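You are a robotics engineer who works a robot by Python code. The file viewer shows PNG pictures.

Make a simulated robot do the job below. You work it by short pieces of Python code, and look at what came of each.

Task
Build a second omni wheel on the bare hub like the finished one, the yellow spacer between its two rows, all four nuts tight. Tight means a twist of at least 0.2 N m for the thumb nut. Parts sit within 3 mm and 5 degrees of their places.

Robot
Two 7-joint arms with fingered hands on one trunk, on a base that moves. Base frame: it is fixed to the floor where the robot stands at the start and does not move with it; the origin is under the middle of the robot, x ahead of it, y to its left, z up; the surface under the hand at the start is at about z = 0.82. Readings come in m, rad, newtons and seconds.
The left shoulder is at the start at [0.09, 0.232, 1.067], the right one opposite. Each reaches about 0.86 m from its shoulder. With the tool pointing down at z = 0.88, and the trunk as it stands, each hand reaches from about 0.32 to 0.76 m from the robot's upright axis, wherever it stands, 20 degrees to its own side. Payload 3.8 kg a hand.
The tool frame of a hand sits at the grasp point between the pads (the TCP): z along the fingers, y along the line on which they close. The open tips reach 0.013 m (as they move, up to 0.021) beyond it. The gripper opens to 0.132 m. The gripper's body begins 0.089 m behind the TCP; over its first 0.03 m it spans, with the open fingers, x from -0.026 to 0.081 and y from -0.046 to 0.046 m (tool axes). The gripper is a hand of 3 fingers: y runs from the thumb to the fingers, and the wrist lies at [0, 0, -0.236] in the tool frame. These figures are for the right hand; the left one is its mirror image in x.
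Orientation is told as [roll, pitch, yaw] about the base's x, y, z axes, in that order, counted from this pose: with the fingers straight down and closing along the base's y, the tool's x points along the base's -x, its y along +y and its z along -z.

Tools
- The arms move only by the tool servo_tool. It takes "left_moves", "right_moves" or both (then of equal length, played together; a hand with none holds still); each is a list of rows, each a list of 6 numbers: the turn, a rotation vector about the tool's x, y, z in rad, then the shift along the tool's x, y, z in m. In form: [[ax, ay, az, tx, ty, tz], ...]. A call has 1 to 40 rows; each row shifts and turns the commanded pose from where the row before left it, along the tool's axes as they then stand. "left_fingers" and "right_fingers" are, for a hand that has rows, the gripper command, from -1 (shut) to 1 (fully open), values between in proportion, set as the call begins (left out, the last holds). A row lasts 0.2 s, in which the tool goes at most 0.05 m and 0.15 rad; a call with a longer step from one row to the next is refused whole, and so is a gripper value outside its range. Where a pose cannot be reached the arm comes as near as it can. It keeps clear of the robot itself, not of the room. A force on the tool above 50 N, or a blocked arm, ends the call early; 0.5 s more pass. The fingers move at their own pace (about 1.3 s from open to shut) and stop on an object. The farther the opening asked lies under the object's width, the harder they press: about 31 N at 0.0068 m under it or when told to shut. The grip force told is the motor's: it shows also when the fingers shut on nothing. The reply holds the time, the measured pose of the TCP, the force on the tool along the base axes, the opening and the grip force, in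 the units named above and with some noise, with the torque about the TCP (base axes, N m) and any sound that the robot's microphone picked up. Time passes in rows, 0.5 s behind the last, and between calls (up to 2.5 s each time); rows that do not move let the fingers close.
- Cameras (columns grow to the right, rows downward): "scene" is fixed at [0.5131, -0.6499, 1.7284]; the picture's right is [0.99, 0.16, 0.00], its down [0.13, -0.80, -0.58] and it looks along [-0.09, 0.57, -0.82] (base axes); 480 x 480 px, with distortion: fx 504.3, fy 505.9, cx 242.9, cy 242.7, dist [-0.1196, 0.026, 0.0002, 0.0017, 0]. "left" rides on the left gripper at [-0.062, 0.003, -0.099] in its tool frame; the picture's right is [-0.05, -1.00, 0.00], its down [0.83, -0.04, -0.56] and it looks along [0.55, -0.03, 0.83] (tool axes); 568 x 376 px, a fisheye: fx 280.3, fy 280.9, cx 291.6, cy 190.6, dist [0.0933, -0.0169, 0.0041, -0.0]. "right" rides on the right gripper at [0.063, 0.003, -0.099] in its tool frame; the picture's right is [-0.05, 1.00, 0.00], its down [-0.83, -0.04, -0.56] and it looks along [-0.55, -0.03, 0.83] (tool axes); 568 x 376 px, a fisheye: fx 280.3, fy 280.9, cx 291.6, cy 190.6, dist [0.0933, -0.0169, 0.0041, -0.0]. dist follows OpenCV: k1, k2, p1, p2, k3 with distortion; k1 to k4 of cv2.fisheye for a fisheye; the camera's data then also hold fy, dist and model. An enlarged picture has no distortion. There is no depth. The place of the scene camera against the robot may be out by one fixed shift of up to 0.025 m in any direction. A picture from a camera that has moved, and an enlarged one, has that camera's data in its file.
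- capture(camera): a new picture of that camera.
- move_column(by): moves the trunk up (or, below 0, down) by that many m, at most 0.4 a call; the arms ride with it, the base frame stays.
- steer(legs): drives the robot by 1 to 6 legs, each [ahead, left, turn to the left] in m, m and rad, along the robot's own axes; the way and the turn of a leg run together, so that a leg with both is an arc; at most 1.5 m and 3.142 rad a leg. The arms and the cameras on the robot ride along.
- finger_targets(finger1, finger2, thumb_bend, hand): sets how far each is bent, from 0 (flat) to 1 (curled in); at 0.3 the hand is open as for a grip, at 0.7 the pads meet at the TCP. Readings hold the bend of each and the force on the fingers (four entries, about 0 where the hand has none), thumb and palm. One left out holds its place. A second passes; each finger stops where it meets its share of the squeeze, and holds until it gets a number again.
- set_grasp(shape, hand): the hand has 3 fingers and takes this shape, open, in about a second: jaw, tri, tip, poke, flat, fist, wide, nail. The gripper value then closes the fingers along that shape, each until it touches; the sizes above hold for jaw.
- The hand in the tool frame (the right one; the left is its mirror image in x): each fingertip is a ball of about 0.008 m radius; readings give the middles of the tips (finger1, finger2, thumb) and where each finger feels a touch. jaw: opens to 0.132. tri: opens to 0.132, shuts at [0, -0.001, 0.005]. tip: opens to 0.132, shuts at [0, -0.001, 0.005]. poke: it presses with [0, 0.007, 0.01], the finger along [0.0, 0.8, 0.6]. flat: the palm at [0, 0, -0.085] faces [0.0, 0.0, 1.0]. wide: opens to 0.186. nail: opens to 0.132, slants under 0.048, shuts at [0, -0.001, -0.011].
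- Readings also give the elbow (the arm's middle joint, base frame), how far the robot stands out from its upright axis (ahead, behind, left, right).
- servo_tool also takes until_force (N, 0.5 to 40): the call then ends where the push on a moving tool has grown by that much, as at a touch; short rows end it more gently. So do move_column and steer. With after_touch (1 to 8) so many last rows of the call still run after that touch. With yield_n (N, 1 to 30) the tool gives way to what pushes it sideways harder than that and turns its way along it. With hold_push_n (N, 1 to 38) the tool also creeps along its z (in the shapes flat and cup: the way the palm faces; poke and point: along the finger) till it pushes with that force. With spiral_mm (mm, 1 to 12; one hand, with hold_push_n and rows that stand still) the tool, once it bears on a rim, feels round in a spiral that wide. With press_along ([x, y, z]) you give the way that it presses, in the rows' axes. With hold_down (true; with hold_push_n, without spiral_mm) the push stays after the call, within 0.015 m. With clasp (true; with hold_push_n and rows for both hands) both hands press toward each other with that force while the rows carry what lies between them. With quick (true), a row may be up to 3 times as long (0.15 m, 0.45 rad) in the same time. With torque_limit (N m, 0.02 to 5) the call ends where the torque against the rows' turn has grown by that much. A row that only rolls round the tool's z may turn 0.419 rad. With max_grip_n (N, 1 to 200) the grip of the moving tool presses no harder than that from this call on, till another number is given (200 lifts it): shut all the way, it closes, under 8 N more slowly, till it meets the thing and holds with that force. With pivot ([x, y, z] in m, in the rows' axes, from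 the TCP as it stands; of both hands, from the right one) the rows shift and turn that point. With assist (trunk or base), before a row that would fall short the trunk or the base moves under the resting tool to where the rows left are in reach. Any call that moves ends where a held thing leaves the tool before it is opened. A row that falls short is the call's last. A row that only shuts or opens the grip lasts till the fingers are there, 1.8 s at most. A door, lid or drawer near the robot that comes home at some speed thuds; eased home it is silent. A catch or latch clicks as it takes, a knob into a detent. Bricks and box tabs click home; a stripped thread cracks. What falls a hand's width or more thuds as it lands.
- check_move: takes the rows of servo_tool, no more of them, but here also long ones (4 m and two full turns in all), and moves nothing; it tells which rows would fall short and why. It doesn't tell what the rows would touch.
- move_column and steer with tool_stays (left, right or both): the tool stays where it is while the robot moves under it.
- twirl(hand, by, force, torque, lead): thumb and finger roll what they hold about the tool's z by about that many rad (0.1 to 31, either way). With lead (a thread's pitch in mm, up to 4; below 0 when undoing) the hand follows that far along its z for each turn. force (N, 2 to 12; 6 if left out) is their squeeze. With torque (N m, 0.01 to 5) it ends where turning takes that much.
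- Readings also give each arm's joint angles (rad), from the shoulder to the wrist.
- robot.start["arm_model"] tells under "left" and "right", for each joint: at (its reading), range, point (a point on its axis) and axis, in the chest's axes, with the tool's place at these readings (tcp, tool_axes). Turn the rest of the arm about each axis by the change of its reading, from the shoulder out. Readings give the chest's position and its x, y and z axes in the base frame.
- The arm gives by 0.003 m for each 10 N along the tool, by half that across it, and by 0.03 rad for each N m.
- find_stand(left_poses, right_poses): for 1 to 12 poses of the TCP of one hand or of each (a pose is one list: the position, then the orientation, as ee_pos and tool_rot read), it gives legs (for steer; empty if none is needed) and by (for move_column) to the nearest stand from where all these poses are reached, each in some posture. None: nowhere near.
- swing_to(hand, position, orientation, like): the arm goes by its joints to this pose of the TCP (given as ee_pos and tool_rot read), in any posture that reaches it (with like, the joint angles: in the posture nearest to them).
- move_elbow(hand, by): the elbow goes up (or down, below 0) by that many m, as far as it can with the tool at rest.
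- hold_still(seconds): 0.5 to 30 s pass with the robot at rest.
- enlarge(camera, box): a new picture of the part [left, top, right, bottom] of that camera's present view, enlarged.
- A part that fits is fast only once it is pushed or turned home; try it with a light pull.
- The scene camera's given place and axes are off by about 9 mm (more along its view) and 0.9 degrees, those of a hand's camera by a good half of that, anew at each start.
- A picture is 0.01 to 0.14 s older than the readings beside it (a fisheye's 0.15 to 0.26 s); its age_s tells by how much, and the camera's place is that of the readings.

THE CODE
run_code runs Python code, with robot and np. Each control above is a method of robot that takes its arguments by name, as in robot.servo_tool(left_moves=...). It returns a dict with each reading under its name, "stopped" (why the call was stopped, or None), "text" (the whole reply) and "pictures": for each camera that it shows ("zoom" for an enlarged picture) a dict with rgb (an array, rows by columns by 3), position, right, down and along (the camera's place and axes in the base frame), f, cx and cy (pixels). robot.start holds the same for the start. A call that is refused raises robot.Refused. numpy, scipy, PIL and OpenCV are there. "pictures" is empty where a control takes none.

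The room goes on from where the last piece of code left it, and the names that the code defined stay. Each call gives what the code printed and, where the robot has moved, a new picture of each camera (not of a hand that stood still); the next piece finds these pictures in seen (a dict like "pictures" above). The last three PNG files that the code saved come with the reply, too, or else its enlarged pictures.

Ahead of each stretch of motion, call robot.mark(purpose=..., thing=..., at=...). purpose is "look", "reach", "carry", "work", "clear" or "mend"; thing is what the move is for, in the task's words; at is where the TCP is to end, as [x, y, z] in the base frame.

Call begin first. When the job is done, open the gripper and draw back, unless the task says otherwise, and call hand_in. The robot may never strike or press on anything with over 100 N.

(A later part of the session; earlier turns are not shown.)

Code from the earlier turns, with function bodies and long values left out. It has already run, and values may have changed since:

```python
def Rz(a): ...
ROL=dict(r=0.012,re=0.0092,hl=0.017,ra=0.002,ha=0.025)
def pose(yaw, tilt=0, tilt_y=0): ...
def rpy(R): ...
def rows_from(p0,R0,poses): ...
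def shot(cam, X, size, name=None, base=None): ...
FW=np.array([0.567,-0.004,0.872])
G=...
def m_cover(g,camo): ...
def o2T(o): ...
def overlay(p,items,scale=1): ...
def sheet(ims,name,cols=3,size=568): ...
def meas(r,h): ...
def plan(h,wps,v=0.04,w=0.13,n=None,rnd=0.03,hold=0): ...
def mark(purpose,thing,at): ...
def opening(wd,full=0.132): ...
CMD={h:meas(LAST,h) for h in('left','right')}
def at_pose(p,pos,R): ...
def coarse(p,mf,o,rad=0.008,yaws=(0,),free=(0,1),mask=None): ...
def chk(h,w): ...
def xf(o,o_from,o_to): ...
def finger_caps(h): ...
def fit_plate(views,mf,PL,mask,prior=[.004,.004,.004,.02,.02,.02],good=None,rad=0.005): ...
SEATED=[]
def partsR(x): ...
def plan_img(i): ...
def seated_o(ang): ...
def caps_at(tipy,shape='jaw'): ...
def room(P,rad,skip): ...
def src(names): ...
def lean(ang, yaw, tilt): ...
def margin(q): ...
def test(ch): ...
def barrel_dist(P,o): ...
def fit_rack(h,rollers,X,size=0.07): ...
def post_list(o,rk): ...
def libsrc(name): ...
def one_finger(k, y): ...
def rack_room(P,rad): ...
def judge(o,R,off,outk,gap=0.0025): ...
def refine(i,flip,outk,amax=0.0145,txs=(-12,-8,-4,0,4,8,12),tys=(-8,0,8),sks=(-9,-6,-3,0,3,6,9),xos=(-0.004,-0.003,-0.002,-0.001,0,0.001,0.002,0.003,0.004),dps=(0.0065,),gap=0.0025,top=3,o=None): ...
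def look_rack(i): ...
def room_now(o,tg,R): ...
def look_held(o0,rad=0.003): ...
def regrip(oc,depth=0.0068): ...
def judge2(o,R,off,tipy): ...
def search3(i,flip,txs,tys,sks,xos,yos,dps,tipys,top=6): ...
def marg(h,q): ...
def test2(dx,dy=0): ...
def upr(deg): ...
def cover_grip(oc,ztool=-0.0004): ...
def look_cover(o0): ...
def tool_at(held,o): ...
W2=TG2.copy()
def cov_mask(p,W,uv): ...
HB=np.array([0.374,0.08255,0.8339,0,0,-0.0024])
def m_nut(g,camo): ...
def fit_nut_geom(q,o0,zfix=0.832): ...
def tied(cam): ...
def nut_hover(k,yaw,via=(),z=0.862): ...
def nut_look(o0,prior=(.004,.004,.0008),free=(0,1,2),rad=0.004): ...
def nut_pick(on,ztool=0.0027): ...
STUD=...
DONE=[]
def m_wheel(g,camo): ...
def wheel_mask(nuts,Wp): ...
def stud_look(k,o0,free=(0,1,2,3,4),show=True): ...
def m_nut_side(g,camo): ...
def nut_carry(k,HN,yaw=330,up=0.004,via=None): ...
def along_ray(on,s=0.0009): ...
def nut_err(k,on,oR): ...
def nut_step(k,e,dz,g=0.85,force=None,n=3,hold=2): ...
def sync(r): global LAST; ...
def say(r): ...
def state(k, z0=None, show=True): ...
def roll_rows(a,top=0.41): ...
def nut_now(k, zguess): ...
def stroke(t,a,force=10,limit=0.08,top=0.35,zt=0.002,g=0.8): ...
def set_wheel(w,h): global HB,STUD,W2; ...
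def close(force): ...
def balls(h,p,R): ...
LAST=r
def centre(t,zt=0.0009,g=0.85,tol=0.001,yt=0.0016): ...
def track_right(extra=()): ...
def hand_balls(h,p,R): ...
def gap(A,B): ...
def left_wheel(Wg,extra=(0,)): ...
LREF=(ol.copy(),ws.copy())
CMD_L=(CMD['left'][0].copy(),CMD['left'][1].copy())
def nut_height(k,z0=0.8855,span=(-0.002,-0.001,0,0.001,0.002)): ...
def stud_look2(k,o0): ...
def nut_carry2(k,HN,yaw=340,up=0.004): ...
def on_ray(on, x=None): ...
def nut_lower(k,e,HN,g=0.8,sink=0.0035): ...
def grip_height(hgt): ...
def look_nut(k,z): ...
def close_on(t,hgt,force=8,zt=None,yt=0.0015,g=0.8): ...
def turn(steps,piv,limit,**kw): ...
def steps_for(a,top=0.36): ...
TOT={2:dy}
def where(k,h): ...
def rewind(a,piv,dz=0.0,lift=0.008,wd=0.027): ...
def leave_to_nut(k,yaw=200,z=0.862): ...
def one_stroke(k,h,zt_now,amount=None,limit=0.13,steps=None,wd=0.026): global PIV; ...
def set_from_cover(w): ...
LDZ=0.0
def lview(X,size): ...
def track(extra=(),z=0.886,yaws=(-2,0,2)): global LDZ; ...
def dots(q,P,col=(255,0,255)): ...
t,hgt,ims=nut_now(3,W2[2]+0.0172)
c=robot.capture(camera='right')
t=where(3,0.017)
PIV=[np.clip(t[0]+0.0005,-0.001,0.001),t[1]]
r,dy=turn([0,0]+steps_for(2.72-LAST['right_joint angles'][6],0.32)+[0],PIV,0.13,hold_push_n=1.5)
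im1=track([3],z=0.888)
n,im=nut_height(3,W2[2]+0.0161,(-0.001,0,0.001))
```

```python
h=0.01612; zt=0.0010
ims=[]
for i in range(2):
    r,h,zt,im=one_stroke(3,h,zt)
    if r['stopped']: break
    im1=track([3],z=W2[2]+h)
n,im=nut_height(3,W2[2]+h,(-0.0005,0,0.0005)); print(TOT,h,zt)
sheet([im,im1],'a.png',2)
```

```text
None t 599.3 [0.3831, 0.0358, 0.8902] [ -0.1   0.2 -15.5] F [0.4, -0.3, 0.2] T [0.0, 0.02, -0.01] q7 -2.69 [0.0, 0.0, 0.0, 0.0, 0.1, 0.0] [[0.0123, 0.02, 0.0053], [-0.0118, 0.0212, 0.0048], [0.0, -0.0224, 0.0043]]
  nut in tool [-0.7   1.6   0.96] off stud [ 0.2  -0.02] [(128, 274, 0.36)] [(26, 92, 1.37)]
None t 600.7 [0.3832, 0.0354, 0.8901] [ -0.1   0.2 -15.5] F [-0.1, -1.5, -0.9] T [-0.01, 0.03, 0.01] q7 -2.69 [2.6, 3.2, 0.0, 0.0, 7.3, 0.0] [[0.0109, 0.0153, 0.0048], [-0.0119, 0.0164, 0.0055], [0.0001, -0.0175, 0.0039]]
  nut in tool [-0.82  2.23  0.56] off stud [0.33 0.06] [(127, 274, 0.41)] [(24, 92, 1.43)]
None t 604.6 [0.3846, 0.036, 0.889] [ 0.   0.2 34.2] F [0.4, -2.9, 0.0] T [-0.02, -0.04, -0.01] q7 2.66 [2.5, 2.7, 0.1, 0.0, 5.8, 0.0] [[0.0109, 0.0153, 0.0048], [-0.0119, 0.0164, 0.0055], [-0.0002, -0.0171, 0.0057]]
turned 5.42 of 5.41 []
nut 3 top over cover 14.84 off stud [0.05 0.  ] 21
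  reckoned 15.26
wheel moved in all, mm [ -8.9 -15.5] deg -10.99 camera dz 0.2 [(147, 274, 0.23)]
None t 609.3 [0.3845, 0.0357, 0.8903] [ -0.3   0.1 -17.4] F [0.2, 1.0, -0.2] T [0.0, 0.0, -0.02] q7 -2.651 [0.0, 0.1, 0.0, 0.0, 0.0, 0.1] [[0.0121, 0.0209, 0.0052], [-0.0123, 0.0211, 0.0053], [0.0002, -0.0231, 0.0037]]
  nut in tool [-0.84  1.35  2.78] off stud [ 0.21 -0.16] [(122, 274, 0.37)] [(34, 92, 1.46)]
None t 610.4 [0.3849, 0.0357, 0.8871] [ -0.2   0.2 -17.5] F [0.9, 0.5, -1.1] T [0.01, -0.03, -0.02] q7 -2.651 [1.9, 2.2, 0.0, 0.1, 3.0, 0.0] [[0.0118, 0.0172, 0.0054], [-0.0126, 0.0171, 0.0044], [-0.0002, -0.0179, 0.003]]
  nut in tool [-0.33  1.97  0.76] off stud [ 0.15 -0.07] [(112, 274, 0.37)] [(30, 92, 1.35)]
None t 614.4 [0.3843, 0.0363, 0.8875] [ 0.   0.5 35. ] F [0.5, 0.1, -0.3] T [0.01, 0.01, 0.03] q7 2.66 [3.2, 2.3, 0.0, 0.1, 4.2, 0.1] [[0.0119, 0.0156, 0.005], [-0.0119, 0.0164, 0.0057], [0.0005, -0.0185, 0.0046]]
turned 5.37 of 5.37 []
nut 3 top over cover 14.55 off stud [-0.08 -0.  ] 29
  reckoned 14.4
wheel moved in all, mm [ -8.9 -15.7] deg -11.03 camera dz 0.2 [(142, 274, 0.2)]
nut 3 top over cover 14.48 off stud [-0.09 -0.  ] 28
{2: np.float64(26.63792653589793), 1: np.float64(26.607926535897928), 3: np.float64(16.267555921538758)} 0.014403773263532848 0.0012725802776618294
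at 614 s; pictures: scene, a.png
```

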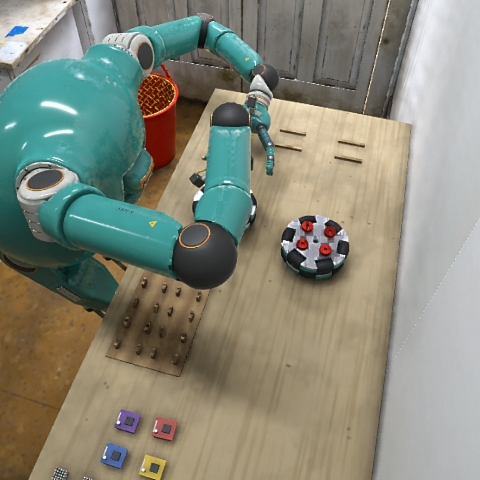

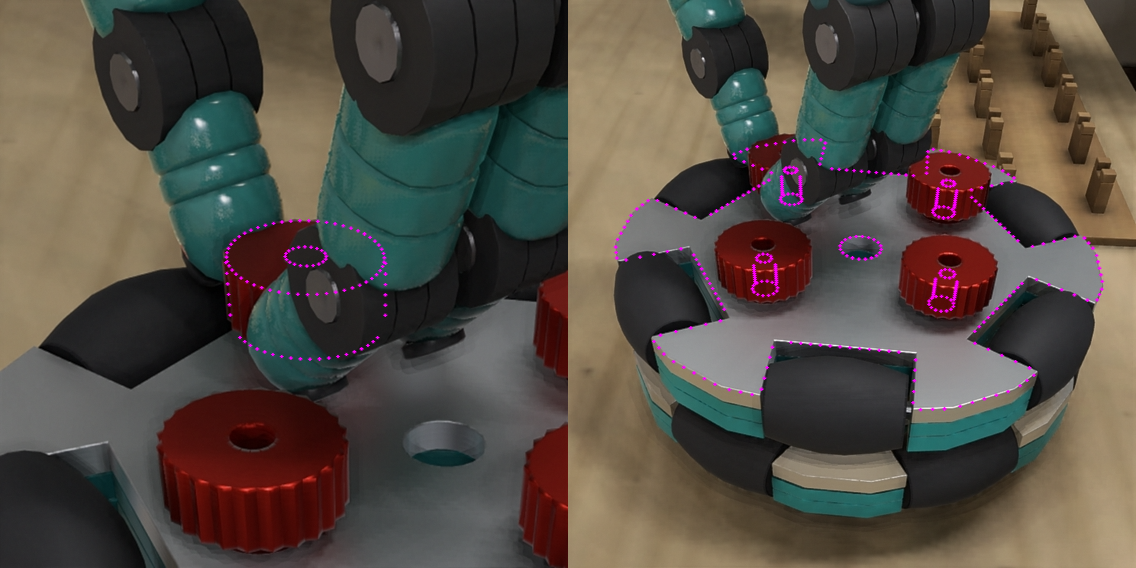

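```python
r,h,zt,im=one_stroke(3,h,zt)
im1=track([3],z=W2[2]+h)
if not r['stopped']:
    r,h,zt,im=one_stroke(3,h,zt,limit=0.10,steps=[0.22]+[0.36]*8+[0.3,0.22]+[0.145]*12+[0])
    im1=track([3],z=W2[2]+h)
n,im=nut_height(3,W2[2]+h,(-0.0005,0,0.0005)); print(TOT,h,zt)
sheet([im,im1],'a.png',2)
```

```text
None t 619.8 [0.3846, 0.0355, 0.8896] [ -0.3   0.1 -17. ] F [0.8, 0.2, 0.9] T [-0.01, 0.0, 0.04] q7 -2.662 [0.0, 0.0, 0.0, 0.1, 0.0, 0.0] [[0.0124, 0.0208, 0.0048], [-0.0118, 0.0209, 0.005], [0.0002, -0.022, 0.0038]]
  nut in tool [-0.58  2.07  2.91] off stud [ 0.21 -0.12] [(119, 274, 0.36)] [(27, 92, 1.46)]
None t 620.9 [0.3849, 0.0364, 0.8883] [ -0.2   0.1 -16.9] F [-0.3, -0.7, -0.5] T [0.01, -0.03, 0.01] q7 -2.663 [2.6, 2.5, 0.0, 0.0, 5.4, 0.0] [[0.0115, 0.016, 0.0043], [-0.0109, 0.0158, 0.0052], [0.0003, -0.0168, 0.0031]]
  nut in tool [-0.02  1.7   0.88] off stud [0.37 0.07] [(117, 274, 0.38)] [(24, 92, 1.23)]
None t 624.5 [0.3857, 0.0372, 0.8874] [ 0.   0.3 34.6] F [2.3, -1.4, 0.6] T [-0.01, 0.02, 0.01] q7 2.658 [3.6, 3.2, 0.0, 0.1, 7.3, 0.0] [[0.0115, 0.016, 0.0043], [-0.0121, 0.0157, 0.0047], [0.0003, -0.0187, 0.0042]]
turned 5.38 of 5.38 []
nut 3 top over cover 13.38 off stud [0.19 0.  ] 19
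  reckoned 13.55
wheel moved in all, mm [ -8.9 -15.7] deg -11.05 camera dz 0.25 [(144, 274, 0.22)]
None t 629.2 [0.3836, 0.0366, 0.89] [ -0.2   0.1 -17.1] F [-0.1, 0.2, -0.3] T [-0.04, -0.02, 0.02] q7 -2.655 [0.0, 0.0, 0.0, 0.0, 0.1, 0.1] [[0.012, 0.021, 0.0052], [-0.0115, 0.0215, 0.0044], [0.0003, -0.0222, 0.0039]]
  nut in tool [-0.5   1.52  4.36] off stud [ 0.23 -0.07] [(125, 274, 0.4)] [(19, 92, 1.5)]
None t 630.3 [0.3832, 0.0364, 0.8876] [ -0.2   0.1 -17.2] F [0.7, -0.8, -0.9] T [0.04, 0.01, -0.04] q7 -2.655 [2.6, 2.2, 0.0, 0.1, 5.7, 0.0] [[0.012, 0.0166, 0.0051], [-0.0124, 0.0159, 0.0058], [0.0, -0.0183, 0.0027]]
  nut in tool [-0.65  0.7   1.83] off stud [ 0.26 -0.07] [(119, 274, 0.35)] [(25, 92, 1.43)]
stopped in row 24 (right hand): the torque grew by the amount asked; the commanded pose is now the measured one t 636.3 [0.3833, 0.0344, 0.8885] [ 0.1  0.5 37.9] F [-0.6, -2.2, 0.8] T [-0.02, 0.03, 0.06] q7 2.595 [5.3, 3.7, 0.0, 0.0, 5.7, 0.0] [[0.0122, 0.0135, 0.0053], [-0.0119, 0.016, 0.0035], [0.0, -0.0183, 0.0027]]
turned 5.32 of 5.36 []
nut 3 top over cover 13.15 off stud [-0.11 -0.  ] 26
  reckoned 12.7
wheel moved in all, mm [ -9.  -16.2] deg -11.97 camera dz 0.03 [(143, 274, 0.25)]
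nut 3 top over cover 12.44 off stud [ 0.48 -0.  ] 22
{2: np.float64(26.63792653589793), 1: np.float64(26.607926535897928), 3: np.float64(26.97292653589793)} 0.012699960612626866 0.002337110232356213
at 636 s; pictures: scene, a.png
```

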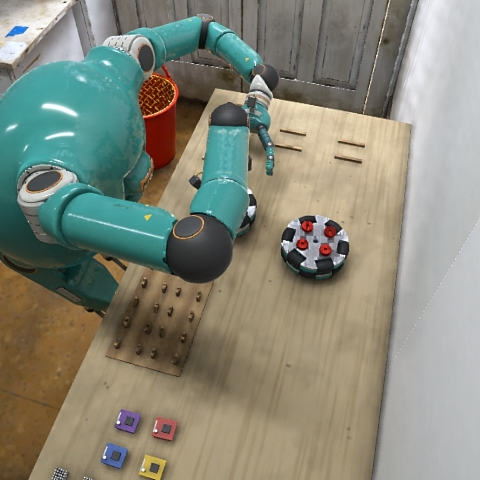

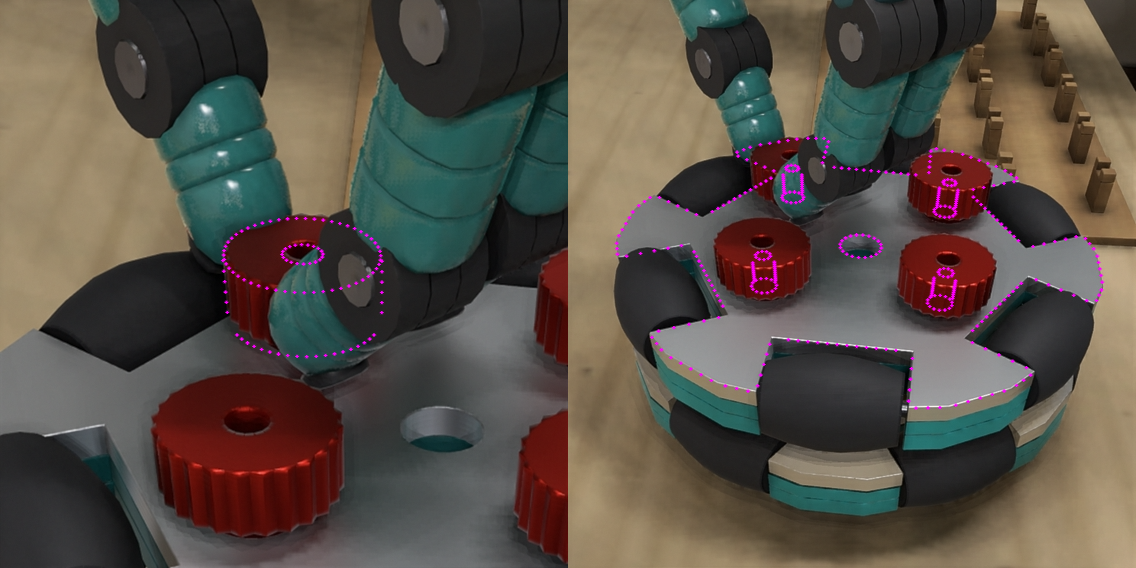

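```python
DONE.append(3)
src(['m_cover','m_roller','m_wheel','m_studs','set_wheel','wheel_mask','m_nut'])
print(type(SEATED),SEATED)
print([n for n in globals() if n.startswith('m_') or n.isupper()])
print(W2,HB)
import dis
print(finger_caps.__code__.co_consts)
```

```text
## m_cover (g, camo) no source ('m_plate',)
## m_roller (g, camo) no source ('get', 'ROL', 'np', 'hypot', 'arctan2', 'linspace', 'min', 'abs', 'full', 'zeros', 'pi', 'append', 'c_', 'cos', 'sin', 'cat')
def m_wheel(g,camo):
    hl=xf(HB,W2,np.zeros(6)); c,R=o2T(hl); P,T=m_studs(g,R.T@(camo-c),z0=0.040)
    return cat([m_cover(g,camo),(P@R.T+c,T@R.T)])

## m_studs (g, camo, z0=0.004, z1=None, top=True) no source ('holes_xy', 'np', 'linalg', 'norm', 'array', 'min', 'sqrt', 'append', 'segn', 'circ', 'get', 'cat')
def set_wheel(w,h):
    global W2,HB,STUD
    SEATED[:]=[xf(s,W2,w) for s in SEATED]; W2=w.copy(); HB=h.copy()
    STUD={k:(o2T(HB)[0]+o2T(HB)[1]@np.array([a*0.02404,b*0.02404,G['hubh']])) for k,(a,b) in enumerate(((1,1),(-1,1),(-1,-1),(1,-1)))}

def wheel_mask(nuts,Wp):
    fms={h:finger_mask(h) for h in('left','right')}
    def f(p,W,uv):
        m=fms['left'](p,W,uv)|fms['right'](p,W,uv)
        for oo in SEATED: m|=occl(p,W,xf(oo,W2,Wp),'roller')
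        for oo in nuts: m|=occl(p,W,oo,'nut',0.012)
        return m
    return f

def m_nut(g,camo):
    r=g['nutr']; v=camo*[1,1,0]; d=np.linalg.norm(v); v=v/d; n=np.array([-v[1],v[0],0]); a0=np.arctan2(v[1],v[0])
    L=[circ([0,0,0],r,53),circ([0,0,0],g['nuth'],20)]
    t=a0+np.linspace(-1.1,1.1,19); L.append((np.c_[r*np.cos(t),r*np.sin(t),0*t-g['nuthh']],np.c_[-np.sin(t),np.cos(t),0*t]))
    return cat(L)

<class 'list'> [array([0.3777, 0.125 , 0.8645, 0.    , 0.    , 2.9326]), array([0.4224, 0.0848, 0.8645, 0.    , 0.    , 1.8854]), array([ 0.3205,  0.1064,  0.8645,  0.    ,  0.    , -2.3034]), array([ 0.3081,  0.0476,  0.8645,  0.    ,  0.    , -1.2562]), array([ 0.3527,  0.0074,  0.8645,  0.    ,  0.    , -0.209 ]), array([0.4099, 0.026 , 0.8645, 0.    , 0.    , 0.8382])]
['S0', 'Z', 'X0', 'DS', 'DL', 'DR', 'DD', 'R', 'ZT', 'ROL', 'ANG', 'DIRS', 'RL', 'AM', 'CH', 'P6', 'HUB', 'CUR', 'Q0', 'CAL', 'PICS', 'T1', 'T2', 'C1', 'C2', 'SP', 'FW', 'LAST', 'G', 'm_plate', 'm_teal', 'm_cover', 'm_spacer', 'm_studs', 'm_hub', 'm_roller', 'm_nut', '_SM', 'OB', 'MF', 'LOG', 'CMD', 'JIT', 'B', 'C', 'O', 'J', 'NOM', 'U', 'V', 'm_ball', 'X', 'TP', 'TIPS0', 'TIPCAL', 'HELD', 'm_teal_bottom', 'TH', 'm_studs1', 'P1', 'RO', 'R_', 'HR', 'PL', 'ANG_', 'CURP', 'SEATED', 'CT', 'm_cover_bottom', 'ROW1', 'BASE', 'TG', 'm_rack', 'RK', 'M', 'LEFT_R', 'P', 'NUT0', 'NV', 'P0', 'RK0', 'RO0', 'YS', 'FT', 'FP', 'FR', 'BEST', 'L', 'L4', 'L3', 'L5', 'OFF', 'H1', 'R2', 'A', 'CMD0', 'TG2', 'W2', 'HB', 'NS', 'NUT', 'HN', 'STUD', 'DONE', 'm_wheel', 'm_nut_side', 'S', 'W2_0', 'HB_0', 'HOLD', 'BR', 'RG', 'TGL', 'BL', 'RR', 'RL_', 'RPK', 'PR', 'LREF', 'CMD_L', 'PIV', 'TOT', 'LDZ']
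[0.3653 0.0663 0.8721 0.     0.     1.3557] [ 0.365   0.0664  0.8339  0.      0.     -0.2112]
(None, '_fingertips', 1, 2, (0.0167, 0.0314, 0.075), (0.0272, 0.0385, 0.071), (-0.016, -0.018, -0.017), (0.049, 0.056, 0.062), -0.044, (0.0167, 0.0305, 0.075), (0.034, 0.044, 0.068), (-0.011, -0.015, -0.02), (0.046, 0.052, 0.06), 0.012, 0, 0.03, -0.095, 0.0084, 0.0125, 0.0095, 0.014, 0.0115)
at 636 s; pictures: none, as the robot has not moved
```

```python
print(G); print(ROL if len(str(ROL))<600 else type(ROL))
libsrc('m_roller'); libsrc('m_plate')
qa=lview(np.r_[STUD[3][:2],0.882],0.03)
qb=at_pose(shot('right',np.array(LAST['left_ee_pos'])+[0.0,0.02,0.0],0.11),*CMD['right'])
sheet([overlay(qa,[]),overlay(qb,[])],'a.png',2)
print(LAST['text'])
```

```text
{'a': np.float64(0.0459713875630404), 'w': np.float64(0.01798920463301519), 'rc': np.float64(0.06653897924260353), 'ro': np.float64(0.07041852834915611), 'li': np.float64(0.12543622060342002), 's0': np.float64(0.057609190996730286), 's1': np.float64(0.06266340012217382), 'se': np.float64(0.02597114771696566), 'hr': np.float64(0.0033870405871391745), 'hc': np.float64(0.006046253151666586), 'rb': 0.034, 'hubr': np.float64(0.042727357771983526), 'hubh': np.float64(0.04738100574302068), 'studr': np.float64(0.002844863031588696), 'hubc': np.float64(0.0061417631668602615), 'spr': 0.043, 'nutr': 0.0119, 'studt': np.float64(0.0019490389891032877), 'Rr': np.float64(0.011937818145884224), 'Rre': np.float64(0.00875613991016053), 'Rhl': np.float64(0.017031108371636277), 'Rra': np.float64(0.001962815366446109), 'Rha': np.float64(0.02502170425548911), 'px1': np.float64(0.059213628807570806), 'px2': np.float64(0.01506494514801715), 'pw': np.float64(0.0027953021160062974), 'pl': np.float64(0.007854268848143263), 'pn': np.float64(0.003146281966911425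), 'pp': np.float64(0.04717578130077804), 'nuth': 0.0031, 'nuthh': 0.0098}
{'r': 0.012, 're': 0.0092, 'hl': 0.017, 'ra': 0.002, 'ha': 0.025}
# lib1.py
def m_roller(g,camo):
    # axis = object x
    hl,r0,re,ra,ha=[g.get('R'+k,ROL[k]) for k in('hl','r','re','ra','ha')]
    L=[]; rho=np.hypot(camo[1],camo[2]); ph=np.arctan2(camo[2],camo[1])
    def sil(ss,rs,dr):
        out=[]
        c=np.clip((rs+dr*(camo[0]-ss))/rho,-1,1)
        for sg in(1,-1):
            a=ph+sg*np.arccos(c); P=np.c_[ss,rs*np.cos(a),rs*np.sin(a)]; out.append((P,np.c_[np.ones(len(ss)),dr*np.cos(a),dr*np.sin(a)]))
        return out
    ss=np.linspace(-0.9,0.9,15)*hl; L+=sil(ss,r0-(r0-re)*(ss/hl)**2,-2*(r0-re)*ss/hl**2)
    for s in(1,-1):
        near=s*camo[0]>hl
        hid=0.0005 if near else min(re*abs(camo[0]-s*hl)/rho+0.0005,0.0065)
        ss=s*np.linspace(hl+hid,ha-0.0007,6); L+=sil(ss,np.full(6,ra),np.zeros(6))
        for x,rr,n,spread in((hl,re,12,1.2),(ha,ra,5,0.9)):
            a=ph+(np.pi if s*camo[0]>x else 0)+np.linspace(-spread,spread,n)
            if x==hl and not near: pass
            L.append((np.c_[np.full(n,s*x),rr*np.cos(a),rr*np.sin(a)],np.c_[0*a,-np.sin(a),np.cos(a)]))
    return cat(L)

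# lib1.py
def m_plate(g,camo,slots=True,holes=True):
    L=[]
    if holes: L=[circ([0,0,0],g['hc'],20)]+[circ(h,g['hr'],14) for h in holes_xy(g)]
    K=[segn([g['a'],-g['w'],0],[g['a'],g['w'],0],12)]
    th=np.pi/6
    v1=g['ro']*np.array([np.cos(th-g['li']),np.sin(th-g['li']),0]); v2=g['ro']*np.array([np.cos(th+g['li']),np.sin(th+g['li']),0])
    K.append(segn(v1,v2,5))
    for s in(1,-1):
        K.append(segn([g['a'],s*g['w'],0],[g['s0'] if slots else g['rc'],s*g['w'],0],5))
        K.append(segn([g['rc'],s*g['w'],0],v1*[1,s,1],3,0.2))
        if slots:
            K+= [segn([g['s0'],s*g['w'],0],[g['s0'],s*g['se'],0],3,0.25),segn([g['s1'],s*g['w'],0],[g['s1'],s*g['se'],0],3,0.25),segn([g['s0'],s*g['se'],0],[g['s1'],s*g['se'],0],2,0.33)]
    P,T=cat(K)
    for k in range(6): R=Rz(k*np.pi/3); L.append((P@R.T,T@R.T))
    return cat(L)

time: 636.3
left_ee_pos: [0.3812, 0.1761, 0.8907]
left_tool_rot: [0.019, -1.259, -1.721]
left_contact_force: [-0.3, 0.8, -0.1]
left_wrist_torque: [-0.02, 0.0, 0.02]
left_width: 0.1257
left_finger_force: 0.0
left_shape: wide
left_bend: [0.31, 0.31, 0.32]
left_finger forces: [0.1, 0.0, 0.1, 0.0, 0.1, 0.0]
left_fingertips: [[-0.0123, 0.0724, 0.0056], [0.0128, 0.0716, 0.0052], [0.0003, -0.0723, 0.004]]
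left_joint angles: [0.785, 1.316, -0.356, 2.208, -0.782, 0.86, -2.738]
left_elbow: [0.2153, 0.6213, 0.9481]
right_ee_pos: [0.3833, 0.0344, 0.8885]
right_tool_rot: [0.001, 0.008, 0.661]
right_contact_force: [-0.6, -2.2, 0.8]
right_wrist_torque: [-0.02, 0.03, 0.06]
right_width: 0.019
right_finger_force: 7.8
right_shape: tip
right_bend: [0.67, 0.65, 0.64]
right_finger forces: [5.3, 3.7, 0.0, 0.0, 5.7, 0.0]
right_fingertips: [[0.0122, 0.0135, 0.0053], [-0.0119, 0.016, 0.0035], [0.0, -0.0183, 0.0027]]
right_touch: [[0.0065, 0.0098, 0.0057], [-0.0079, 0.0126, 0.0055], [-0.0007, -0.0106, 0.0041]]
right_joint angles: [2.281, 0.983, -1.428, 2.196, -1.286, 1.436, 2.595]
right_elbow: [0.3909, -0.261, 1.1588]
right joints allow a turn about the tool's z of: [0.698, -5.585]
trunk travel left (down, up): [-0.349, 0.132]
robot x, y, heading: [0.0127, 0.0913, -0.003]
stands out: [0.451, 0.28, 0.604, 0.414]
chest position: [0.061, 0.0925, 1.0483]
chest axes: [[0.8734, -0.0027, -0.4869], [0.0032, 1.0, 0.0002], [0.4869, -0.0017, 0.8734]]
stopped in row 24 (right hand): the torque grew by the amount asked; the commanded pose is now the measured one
at 636 s; pictures: a.png
```

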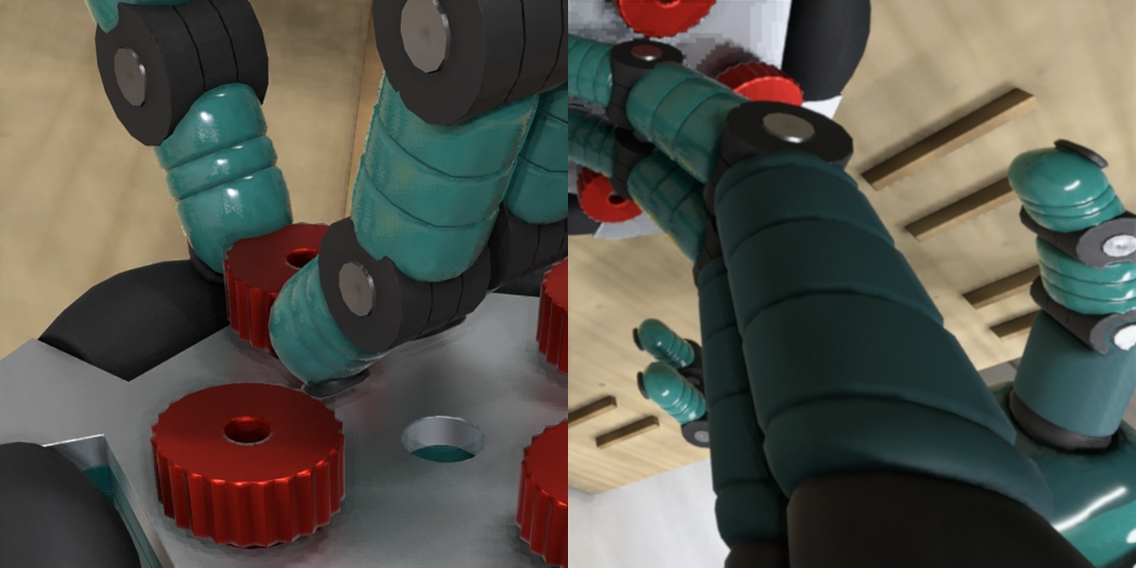

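```python
def caps_for(y,sx=1):
    # finger capsules of a hand whose tips stand at +-y (tool frame), with the nails as small balls
    keep=LAST['right_fingertips']; LAST['right_fingertips']=[[0.012,y,0.005],[-0.012,y,0.005],[0,-y-0.0008,0.004]]
    C=finger_caps('right'); LAST['right_fingertips']=keep; B=[]; tag=[]
    for j,(a,b,rr) in enumerate(C):
        for s in (np.linspace(0,1,6) if np.linalg.norm(a-b)>0 else [0]): B.append(np.r_[a+(b-a)*s,rr]); tag.append((j//5,j%5,s))
        if j%5==0:
            d=(a-b)/np.linalg.norm(a-b); n=np.array([0,-d[2],d[1]]); n*=np.sign(n[1]*a[1])
            for s in(-0.005,0,0.003):
                for x in(-0.004,0.004): B.append(np.r_[a+n*0.008+d*s+[x,0,0],0.0013]); tag.append((j//5,9,s))
    for yy in(-0.02,0,0.02):
        for z in(-0.112,-0.135): B.append([0,yy,z,0.029]); tag.append((5,0,0))
    for b in [[0,0,z,0.04] for z in(-0.16,-0.2,-0.236)]+[[sx*0.067,0.003,-0.104,0.018],[sx*0.045,0,-0.115,0.012]]: B.append(b); tag.append((6,0,0))
    return np.array(B),np.array(tag)
def place(B,p,R): return np.c_[p+B[:,:3]@R.T,B[:,3]]
def roller_balls():
    L=[]
    for o in SEATED:
        c,Rr=o2T(o)
        for s in np.linspace(-0.85,0.85,11): L.append(np.r_[c+Rr[:,0]*s*0.017,0.012-0.003*s*s])
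    return np.array(L)
def cyl_gap(A,c,r,top):
    dr=np.linalg.norm(A[:,:2]-c[:2],axis=1)-r; dz=A[:,2]-top
    return np.where((dr>0)&(dz>0),np.hypot(dr,dz),np.maximum(dr,dz))-A[:,3]
def left_hold(a1,a2,tilt,r=0.0635,skew=0,up=0.0):
    c=W2[:2]; Pf=np.r_[c+r*np.array([np.cos(a1),np.sin(a1)]),W2[2]+0.008+up]; Pt=np.r_[c+r*np.array([np.cos(a2),np.sin(a2)]),W2[2]+0.008+up]
    d=np.linalg.norm(Pf-Pt); y=(np.sqrt(d*d-0.012**2)-0.0008)/2; f=np.array([0.012,y,0.005]); t=np.array([0,-y-0.0008,0.004])
    ut=(f-t)/np.linalg.norm(f-t); zt_=np.array([0,0,1.0]); zt_-=ut*(ut@zt_); zt_/=np.linalg.norm(zt_)
    u=(Pf-Pt)/d; inw=np.r_[c,Pf[2]]-(Pf+Pt)/2; inw/=np.linalg.norm(inw); z=inw*np.sin(np.radians(tilt))+np.array([0,0,-1])*np.cos(np.radians(tilt))
    R=np.c_[u,z,np.cross(u,z)]@np.c_[ut,zt_,np.cross(ut,zt_)].T
    return Pt-R@t,R,y
wa=W2[5]-np.pi/2; lob=lambda j: wa+np.radians(60*j); print('lobes',[round(np.degrees(lob(j))) for j in range(6)])
RB=roller_balls(); ZN=W2[2]+0.01275
for tilt in (60,66,72,78):
    p,R,y=left_hold(lob(1),lob(2),tilt); B,tg=caps_for(y,-1); A=place(B,p,R); tip=(tg[:,1]==0)&(tg[:,2]<0.1)&(tg[:,0]<5)
    g=cyl_gap(A,W2,0.0704,W2[2]); j=np.argmin(np.where(tip|((tg[:,1]==0)&(tg[:,0]<5)),1,g))
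    print(tilt,np.round(p,4),np.round(np.degrees(rpy(R)),1),'y',round(y,4),'cover',round(g[j]*1000,1),tg[j],'rollers',round(gap(A,RB)*1000,1),'nuts',[round(cyl_gap(A,STUD[k],0.012,ZN).min()*1000,1) for k in(0,1)],chk('left',[(p+[0,0,0.01],R),(p,R)]))
BC,_=caps_for(0.0165); BO,_=caps_for(0.021)
def room(k,yaw,L,hT=0.014):
    R=pose(yaw); p=np.r_[STUD[k][:2],W2[2]+hT]-R@[0,0.002,0]; out=[]
    for B in (BC,BO):
        A=place(B,p,R); out.append([gap(A,RB),min(cyl_gap(A,STUD[j],0.012,ZN).min() for j in range(4) if j!=k),gap(A,L)])
    return np.round(np.array(out)*1000).astype(int)
p,R,y=left_hold(lob(1),lob(2),72); L=place(caps_for(y,-1)[0],p,R)
for k in (3,1,0,2):
    print('stud',k)
    for yaw in range(30,361,15):
        o=room(k,yaw,L); print('   ',yaw,'closed',o[0],'open',o[1],'ok' if o[0].min()>=1 and o[:,2].min()>=5 else '')
```

```text
lobes [-12, 48, 108, 168, 228, 288]
60 [0.3765 0.121  0.8875] [  18.9  -58.1 -123.3] y 0.0308 cover -0.5 [2.    9.    0.003] rollers 3.1 nuts [np.float64(8.8), np.float64(11.4)] every row is in reach
66 [0.3766 0.1218 0.8874] [  23.7  -63.6 -127.5] y 0.0308 cover -0.2 [2.    9.    0.003] rollers 3.1 nuts [np.float64(10.8), np.float64(11.4)] every row is in reach
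72 [0.3768 0.1225 0.8872] [  30.8  -68.9 -134. ] y 0.0308 cover 0.1 [2.    9.    0.003] rollers 3.2 nuts [np.float64(11.5), np.float64(11.4)] every row is in reach
78 [0.3769 0.1232 0.8869] [  42.1  -73.7 -144.7] y 0.0308 cover 0.5 [2.    9.    0.003] rollers 3.5 nuts [np.float64(11.5), np.float64(11.4)] every row is in reach
stud 3
    30 closed [ 0  2 22] open [ 0  3 21] 
    45 closed [-1  1 30] open [-2  1 29] 
    60 closed [-1  0 38] open [-2  0 39] 
    75 closed [-1  1 47] open [-2  2 48] 
    90 closed [ 0  0 47] open [-1  1 48] 
    105 closed [ 3  0 40] open [ 2  0 39] 
    120 closed [ 5  2 32] open [ 2  3 31] ok
    135 closed [ 7  8 23] open [ 5  8 22] ok
    150 closed [ 3  7 15] open [ 5  3 14] ok
    165 closed [-1  5 12] open [ 1  2 11] 
    180 closed [-3  6 15] open [-2  2 14] 
    195 closed [-3  9 24] open [-4  7 24] 
    210 closed [-3 15 34] open [-4 13 33] 
    225 closed [ 0 11 41] open [-3 10 41] 
    240 closed [ 0  7 49] open [-2  3 50] 
    255 closed [-1  5 45] open [-3  2 47] 
    270 closed [-3  6 36] open [-4  2 37] 
    285 closed [-3  9 28] open [-4  7 28] 
    300 closed [-2  4 21] open [-2  5 20] 
    315 closed [ 1  1 16] open [ 2  1 14] ok
    330 closed [ 5  0 16] open [ 2  0 13] 
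    345 closed [ 5  1 17] open [ 3  2 15] ok
    360 closed [ 6  0 15] open [ 6  1 13] 
stud 1
    30 closed [-3 15 -6] open [-4 13 -9] 
    45 closed [-1 11 -5] open [-3 10 -6] 
    60 closed [ 0  7 -1] open [-2  3 -2] 
    75 closed [-2  5  3] open [-3  2  3] 
    90 closed [-3  6  6] open [-4  2  4] 
    105 closed [-4  9  4] open [-4  7  1] 
    120 closed [-2  4  7] open [-3  5  5] 
    135 closed [1 1 6] open [2 1 6] ok
    150 closed [5 0 2] open [2 0 0] 
    165 closed [ 5  1 -4] open [ 3  2 -6] 
    180 closed [ 6  0 -5] open [ 6  1 -8] 
    195 closed [ 2  0 -5] open [ 2  0 -6] 
    210 closed [0 2 0] open [ 0  3 -2] 
    225 closed [-1  1  5] open [-2  1  4] 
    240 closed [-2  0  8] open [-2  0  7] 
    255 closed [-2  1  3] open [-2  2  0] 
    270 closed [0 0 2] open [-1  1  0] 
    285 closed [3 0 3] open [2 0 3] 
    300 closed [ 5  2 -1] open [ 2  3 -1] 
    315 closed [ 7  8 -4] open [ 5  8 -5] 
    330 closed [ 3  7 -6] open [ 4  3 -9] 
    345 closed [-1  5 -5] open [ 1  2 -7] 
    360 closed [-3  6 -1] open [-2  2 -3] 
stud 0
    30 closed [ 6  4 -2] open [ 3  5 -2] 
    45 closed [5 1 2] open [2 1 4] 
    60 closed [1 0 7] open [ 0  0 10] 
    75 closed [-1  1 12] open [-2  2 12] 
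    90 closed [-1  0  9] open [-2  1 11] 
    105 closed [-2  0  3] open [-2  0  4] 
    120 closed [-1  2 -4] open [-1  3 -3] 
    135 closed [  1   1 -11] open [  1   1 -12] 
    150 closed [  4   0 -17] open [  4   0 -17] 
    165 closed [  6   1 -15] open [  4   2 -13] 
    180 closed [  5   0 -10] open [ 2  1 -7] 
    195 closed [ 3  0 -3] open [ 2  0 -1] 
    210 closed [-1  2  3] open [-1  3  5] 
    225 closed [-3  8  9] open [-4  8 11] 
    240 closed [-3  7  7] open [-4  3 10] 
    255 closed [-2  5  2] open [-3  2  4] 
    270 closed [ 0  6 -2] open [-3  2 -2] 
    285 closed [ 0  9 -5] open [-3  7 -6] 
    300 closed [ -2  15 -13] open [ -4  13 -14] 
    315 closed [ -3  11 -14] open [ -4  10 -16] 
    330 closed [ -3   7 -10] open [ -3   3 -11] 
    345 closed [ -2   5 -16] open [ -1   2 -18] 
    360 closed [  2   6 -11] open [  3   2 -10] 
stud 2
    30 closed [-1  2 30] open [-1  3 28] 
    45 closed [-3  8 35] open [-4  8 34] 
    60 closed [-4  7 42] open [-4  3 42] 
    75 closed [-2  5 50] open [-4  2 50] 
    90 closed [-1  6 43] open [-3  2 43] 
    105 closed [ 0  9 33] open [-3  7 32] 
    120 closed [-2 15 26] open [-4 13 24] 
    135 closed [-4 11 24] open [-4 10 22] 
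    150 closed [-3  7 28] open [-3  3 27] 
    165 closed [-2  5 34] open [-1  2 31] 
    180 closed [ 1  6 34] open [ 3  2 31] ok
    195 closed [ 5  9 37] open [ 5  7 34] ok
    210 closed [ 6  4 42] open [ 3  5 40] ok
    225 closed [ 4  1 48] open [ 2  1 47] ok
    240 closed [ 1  0 51] open [ 0  0 52] 
    255 closed [-1  1 43] open [-2  2 43] 
    270 closed [-2  0 36] open [-2  1 35] 
    285 closed [-2  0 30] open [-2  0 29] 
    300 closed [-1  2 29] open [-1  3 27] 
    315 closed [ 1  1 30] open [ 1  1 29] ok
    330 closed [ 4  0 28] open [ 4  0 25] 
    345 closed [ 6  1 29] open [ 4  2 26] ok
    360 closed [ 5  0 29] open [ 2  1 27]
at 636 s; pictures: scene
```

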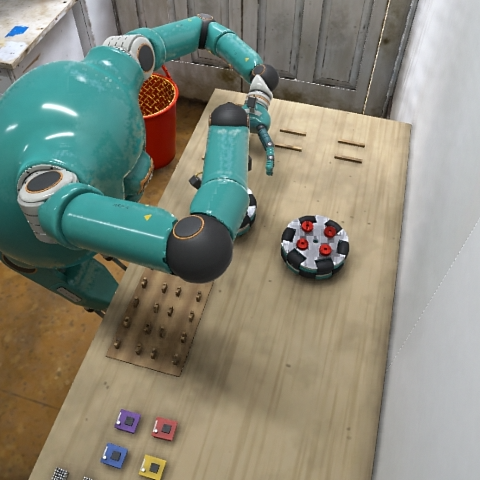

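```python
def one_hold(a,digit,y,az,tilt,roll=0,r=0.061):
    R=lean(az,az-180,tilt)@Rz(np.radians(roll)); P=np.r_[W2[:2]+r*np.array([np.cos(a),np.sin(a)]),W2[2]+0.008]
    t=np.array([0.012,y,0.005]) if digit==0 else np.array([0,-y-0.0008,0.004]); return P-R@t,R
def right_sweep(k,y0,y1,lifted=None):
    L=[]
    for yaw in np.linspace(y0,y1,7):
        R=pose(yaw); L.append(place(BO,np.r_[STUD[k][:2],W2[2]+0.014]-R@[0,0.002,0],R))
    return np.vstack(L)
SW={'s3':right_sweep(3,160,100),'s3r':right_sweep(3,38,100),'s1a':right_sweep(1,340,280),'s1b':right_sweep(1,200,135),'s2':right_sweep(2,240,170),'s0a':right_sweep(0,200,135),'s0b':right_sweep(0,60,20),'s0c':right_sweep(0,370,345)}
def judge(a,digit,y,az,tilt,roll=0,r=0.061):
    p,R=one_hold(a,digit,y,az,tilt,roll,r); B,tg=caps_for(y,-1); A=place(B,p,R)
    own=(tg[:,0]==digit)&((tg[:,1]==0)|(tg[:,1]==9))
    gc=cyl_gap(A[~own],W2,0.0704,W2[2]).min(); gr=gap(A,RB); gn=min(cyl_gap(A,STUD[k],0.012,ZN).min() for k in range(4))
    return p,R,np.round(np.array([gc,gr,gn])*1000,1),{n:round(gap(A,S_)*1000) for n,S_ in SW.items()}
for name,a in (('48',lob(1)),('108',lob(2))):
  for digit in (0,2):
    for y in (0.01,0.03,0.05,0.072):
      for az in (50,65,82,95,110):
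        p,R,g,s=judge(a,digit,y,az,70)
        key=max(s['s1a'],s['s1b']) if name=='48' else max(s['s0a'],s['s0b'])
        if g.min()>=1.5 and key>=10: print(name,'finger' if digit==0 else 'thumb',y,az,np.round(p,3),g,s,chk('left',[(p+[0,0,0.01],R),(p,R)])[:40])
```

```text
48 finger 0.05 50 [0.368 0.144 0.893] [7.  3.1 9.1] {'s3': 10, 's3r': 23, 's1a': -2, 's1b': 13, 's2': 40, 's0a': -18, 's0b': -8, 's0c': -19} every row is in reach
48 finger 0.05 65 [0.361 0.133 0.893] [7.1 2.8 9.1] {'s3': 9, 's3r': 24, 's1a': 0, 's1b': 13, 's2': 41, 's0a': -18, 's0b': -8, 's0c': -21} every row is in reach
48 thumb 0.03 50 [0.432 0.094 0.881] [6.7 4.  9.1] {'s3': 21, 's3r': 23, 's1a': 9, 's1b': 21, 's2': 52, 's0a': -11, 's0b': -8, 's0c': -11} every row is in reach
48 thumb 0.03 65 [0.436 0.102 0.881] [5.5 4.1 9.1] {'s3': 29, 's3r': 33, 's1a': 9, 's1b': 19, 's2': 52, 's0a': -11, 's0b': -8, 's0c': -11} every row is in reach
48 thumb 0.03 82 [0.437 0.111 0.881] [4.  4.1 8.5] {'s3': 29, 's3r': 32, 's1a': 7, 's1b': 13, 's2': 51, 's0a': -11, 's0b': -8, 's0c': -11} every row is in reach
48 thumb 0.05 50 [0.448 0.082 0.881] [6.3 3.7 9.1] {'s3': 29, 's3r': 34, 's1a': 9, 's1b': 21, 's2': 53, 's0a': -11, 's0b': -8, 's0c': -11} every row is in reach
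48 thumb 0.05 65 [0.454 0.093 0.881] [5.7 4.3 9.1] {'s3': 29, 's3r': 34, 's1a': 9, 's1b': 21, 's2': 52, 's0a': -11, 's0b': -8, 's0c': -11} every row is in reach
48 thumb 0.05 82 [0.457 0.108 0.881] [4.5 4.5 9.1] {'s3': 29, 's3r': 33, 's1a': 9, 's1b': 17, 's2': 51, 's0a': -11, 's0b': -8, 's0c': -11} every row is in reach
48 thumb 0.05 95 [0.457 0.12  0.881] [3.5 4.6 8.4] {'s3': 28, 's3r': 32, 's1a': 7, 's1b': 13, 's2': 51, 's0a': -11, 's0b': -8, 's0c': -11} every row is in reach
48 thumb 0.072 50 [0.465 0.067 0.881] [6.  3.8 9.1] {'s3': 29, 's3r': 34, 's1a': 10, 's1b': 21, 's2': 54, 's0a': -11, 's0b': -8, 's0c': -11} every row is in reach
48 thumb 0.072 65 [0.474 0.084 0.881] [6.  4.  9.1] {'s3': 29, 's3r': 34, 's1a': 9, 's1b': 21, 's2': 53, 's0a': -11, 's0b': -8, 's0c': -11} every row is in reach
48 thumb 0.072 82 [0.479 0.105 0.881] [5.3 4.7 9.1] {'s3': 29, 's3r': 34, 's1a': 9, 's1b': 21, 's2': 52, 's0a': -11, 's0b': -8, 's0c': -11} every row is in reach
48 thumb 0.072 95 [0.479 0.121 0.881] [4.4 5.  9.1] {'s3': 29, 's3r': 33, 's1a': 8, 's1b': 18, 's2': 51, 's0a': -11, 's0b': -8, 's0c': -11} every row is in reach
48 thumb 0.072 110 [0.474 0.14  0.881] [3.4 4.6 8.4] {'s3': 28, 's3r': 32, 's1a': 7, 's1b': 14, 's2': 51, 's0a': -11, 's0b': -8, 's0c': -11} every row is in reach
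108 finger 0.072 82 [0.276 0.135 0.893] [9.1 3.8 9.1] {'s3': 44, 's3r': 26, 's1a': -15, 's1b': -16, 's2': 9, 's0a': 11, 's0b': -2, 's0c': 8} left hand would fall short: row 1, 2 (ro
108 finger 0.072 95 [0.275 0.119 0.893] [9.4 3.3 9.1] {'s3': 43, 's3r': 25, 's1a': -13, 's1b': -18, 's2': 9, 's0a': 13, 's0b': -2, 's0c': 6} left hand would fall short: row 1, 2 (ro
108 finger 0.072 110 [0.279 0.1   0.893] [9.  3.4 9.1] {'s3': 42, 's3r': 25, 's1a': -11, 's1b': -17, 's2': 10, 's0a': 10, 's0b': -3, 's0c': 5} left hand would fall short: row 1, 2 (ro
108 thumb 0.05 82 [0.398 0.121 0.881] [5.9 3.9 9.1] {'s3': 33, 's3r': 39, 's1a': -11, 's1b': -11, 's2': 29, 's0a': 10, 's0b': 9, 's0c': 13} every row is in reach
108 thumb 0.05 95 [0.397 0.133 0.881] [6.3 3.5 9.1] {'s3': 47, 's3r': 39, 's1a': -11, 's1b': -11, 's2': 29, 's0a': 17, 's0b': 9, 's0c': 14} every row is in reach
108 thumb 0.05 110 [0.393 0.145 0.881] [6.3 3.7 9.1] {'s3': 56, 's3r': 39, 's1a': -11, 's1b': -11, 's2': 28, 's0a': 22, 's0b': 9, 's0c': 14} left hand would fall short: row 1, 2 (ro
108 thumb 0.072 65 [0.414 0.097 0.881] [3.4 4.1 9.1] {'s3': 35, 's3r': 35, 's1a': -11, 's1b': -11, 's2': 29, 's0a': 13, 's0b': 6, 's0c': 6} every row is in reach
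108 thumb 0.072 82 [0.419 0.118 0.881] [4.6 4.8 9.1] {'s3': 56, 's3r': 39, 's1a': -11, 's1b': -11, 's2': 29, 's0a': 18, 's0b': 9, 's0c': 11} every row is in reach
108 thumb 0.072 95 [0.419 0.134 0.881] [5.4 4.2 9.1] {'s3': 56, 's3r': 39, 's1a': -11, 's1b': -11, 's2': 29, 's0a': 22, 's0b': 9, 's0c': 14} every row is in reach
108 thumb 0.072 110 [0.414 0.153 0.881] [6.  3.8 9.1] {'s3': 56, 's3r': 39, 's1a': -11, 's1b': -11, 's2': 29, 's0a': 22, 's0b': 9, 's0c': 14} every row is in reach
at 636 s; pictures: scene
```

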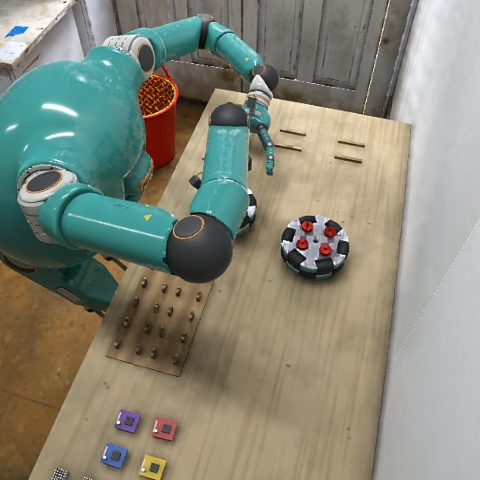

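```python
HS=0.01275
t=where(3,HS)
CMD['left']=meas(LAST,'left')
pX,RX=one_hold(lob(1),2,0.0715,82,71,r=0.060); hv=pX+[0,0,0.010]
a=np.radians(157)-LAST['right_tool_rot'][2]
tn=(Rz(a)@t); d=tn-[-0.0004,0.0015,0.0022]
rows=[[0]*6,[0,0,0,0,0,-0.008]]+roll_rows(-a)+[[0,0,0,float(d[0]),float(d[1]),float(0.6*(0.008+d[2]))],[0,0,0,0,0,float(0.4*(0.008+d[2]))],[0]*6,[0]*6]
pl=plan('left',[(np.r_[0.5*(CMD['left'][0][:2]+hv[:2])+[0.012,0.012],0.897],RX),(hv+[0,0,0.003],RX),(hv,RX)],n=len(rows)-2,rnd=0.02,hold=2)
lrows=rows_from(*CMD['left'],pl); print(len(rows),len(lrows),np.round(d*1000,2),np.round(hv,4))
print(robot.check_move(left_moves=lrows,right_moves=rows)['text'][:400])
Bl=caps_for(0.0715,-1)[0]
print('left to wheel',[round(min(gap(place(Bl,*q_),RB),cyl_gap(place(Bl,*q_),W2,0.0704,W2[2]).min())*1000) for q_ in pl],'to finished wheel',round(cyl_gap(place(Bl,pX,RX),np.array([0.57,-0.006]),0.073,0.877).min()*1000),FW)
```

```text
nut in tool [-2.18  1.1   2.51] off stud [0.24 0.48] [(119, 274, 0.3)] [(26, 92, 1.41)]
12 12 [ 0.5  -3.94  0.31] [0.4778 0.1043 0.8914]
every row is in reach
left fingertips at the last pose, as now bent (base frame): [[0.549, 0.086, 0.902], [0.55, 0.093, 0.88], [0.406, 0.111, 0.891]]
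right fingertips at the last pose, as now bent (base frame): [[0.391, 0.022, 0.883], [0.368, 0.029, 0.884], [0.392, 0.055, 0.884]]
left to wheel [49, 42, 34, 28, 22, 17, 12, 11, 12, 10, 10, 10] to finished wheel 17 [ 0.567 -0.004  0.872]
at 636 s; pictures: scene, 2406_zoom.png, 2408_zoom.png
```

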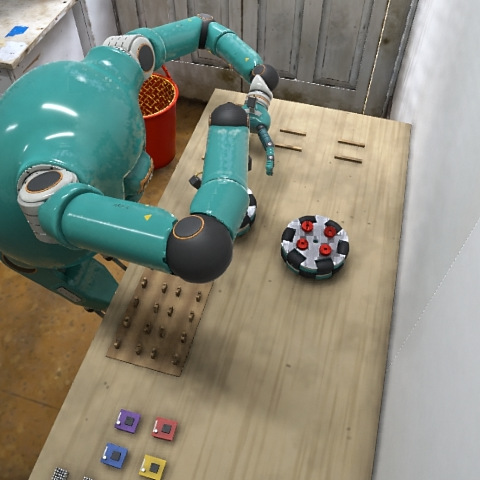

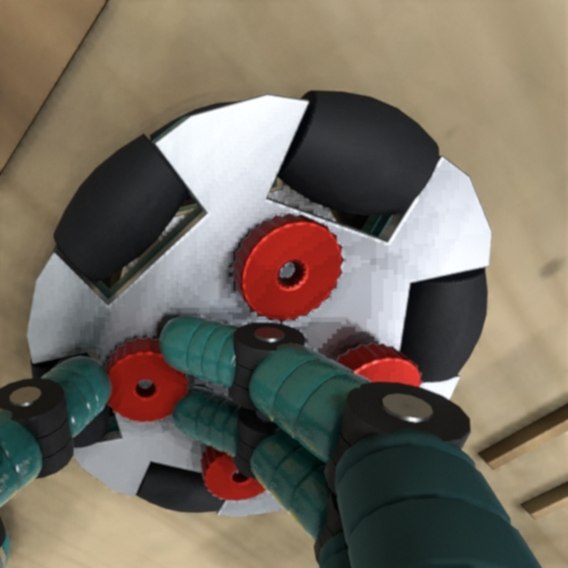

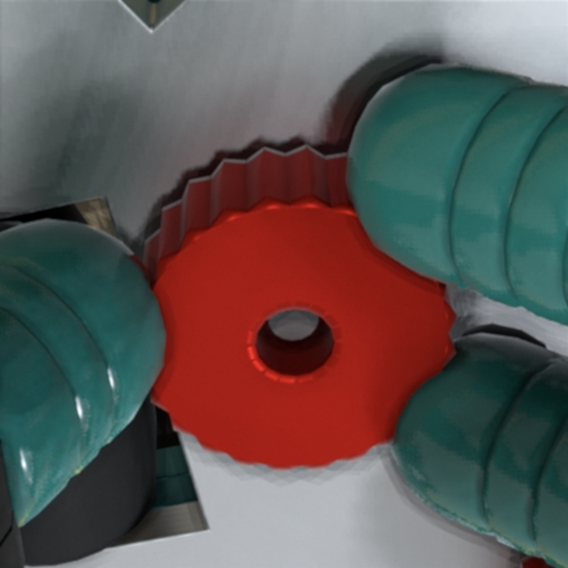

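```python
mark('reach','second omni wheel',pX)
r=robot.servo_tool(left_moves=lrows,right_moves=rows,right_fingers=opening(0.026)); sync(r); say(r); CMD['left']=meas(r,'left')
print(r['left_ee_pos'],r['left_contact_force'],r['left_fingertips'])
def left_look(show=True):
    # the wheel as the left camera sees it from where the left hand now stands; anchors lview anew
    global LREF,CMD_L,LDZ
    nuts=[np.r_[STUD[j][:2],ZN,0,0,0] for j in range(4)]; mk=wheel_mask(nuts,W2); CMD_L=CMD['left']
    q=at_pose(shot('left',W2[:3],0.085),*CMD_L); o,i=fit_plate([q],m_cover,coarse(q,m_cover,W2,0.008,(-2,0,2),mask=mk),mk,prior=[.004]*3+[.01,.01,.03])
    LREF=(o,W2.copy()); LDZ=0.0
    tip=CMD_L[0]+CMD_L[1]@np.array([0,-0.0723,0.004]); tw=xf(np.r_[tip,0,0,0],o,W2)[:3]; v=tw-W2[:3]
    print('wheel seen off',np.round((o-W2)[:3]*1000,1),np.round(np.degrees((o-W2)[3:]),2),i,'| thumb r',round(np.hypot(*v[:2])*1000,1),'angle',round(np.degrees(np.arctan2(v[1],v[0])),1),'over cover',round(v[2]*1000-8,1))
    return tw,overlay(q,[(m_cover,o)])
tw,im=left_look()
t=where(3,HS)
sheet([im],'a.png',1)
```

```text
None t 638.8 [0.3849, 0.0397, 0.8874] [  0.4  -0.3 157.3] F [0.3, -0.8, -1.0] T [0.01, -0.02, 0.02] q7 0.552 [0.0, 0.0, 0.0, 0.1, 0.1, 0.0] [[0.0121, 0.0209, 0.0045], [-0.012, 0.0209, 0.0055], [-0.0007, -0.0221, 0.0042]]
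[0.4773, 0.1043, 0.8922] [-0.2, -0.1, -0.2] [[-0.0123, 0.0724, 0.0056], [0.0128, 0.0716, 0.0052], [0.0003, -0.0723, 0.004]]
wheel seen off [-1.7 -0.5 -0.1] [-0.06  0.13 -0.12] [(109, 274, 0.24)] | thumb r 61.2 angle 47.3 over cover 11.1
  nut in tool [-1.17  2.69  2.49] off stud [-0.23  0.16] [(112, 274, 0.26)] [(42, 92, 1.06)]
at 639 s; pictures: scene, right, left, a.png
```

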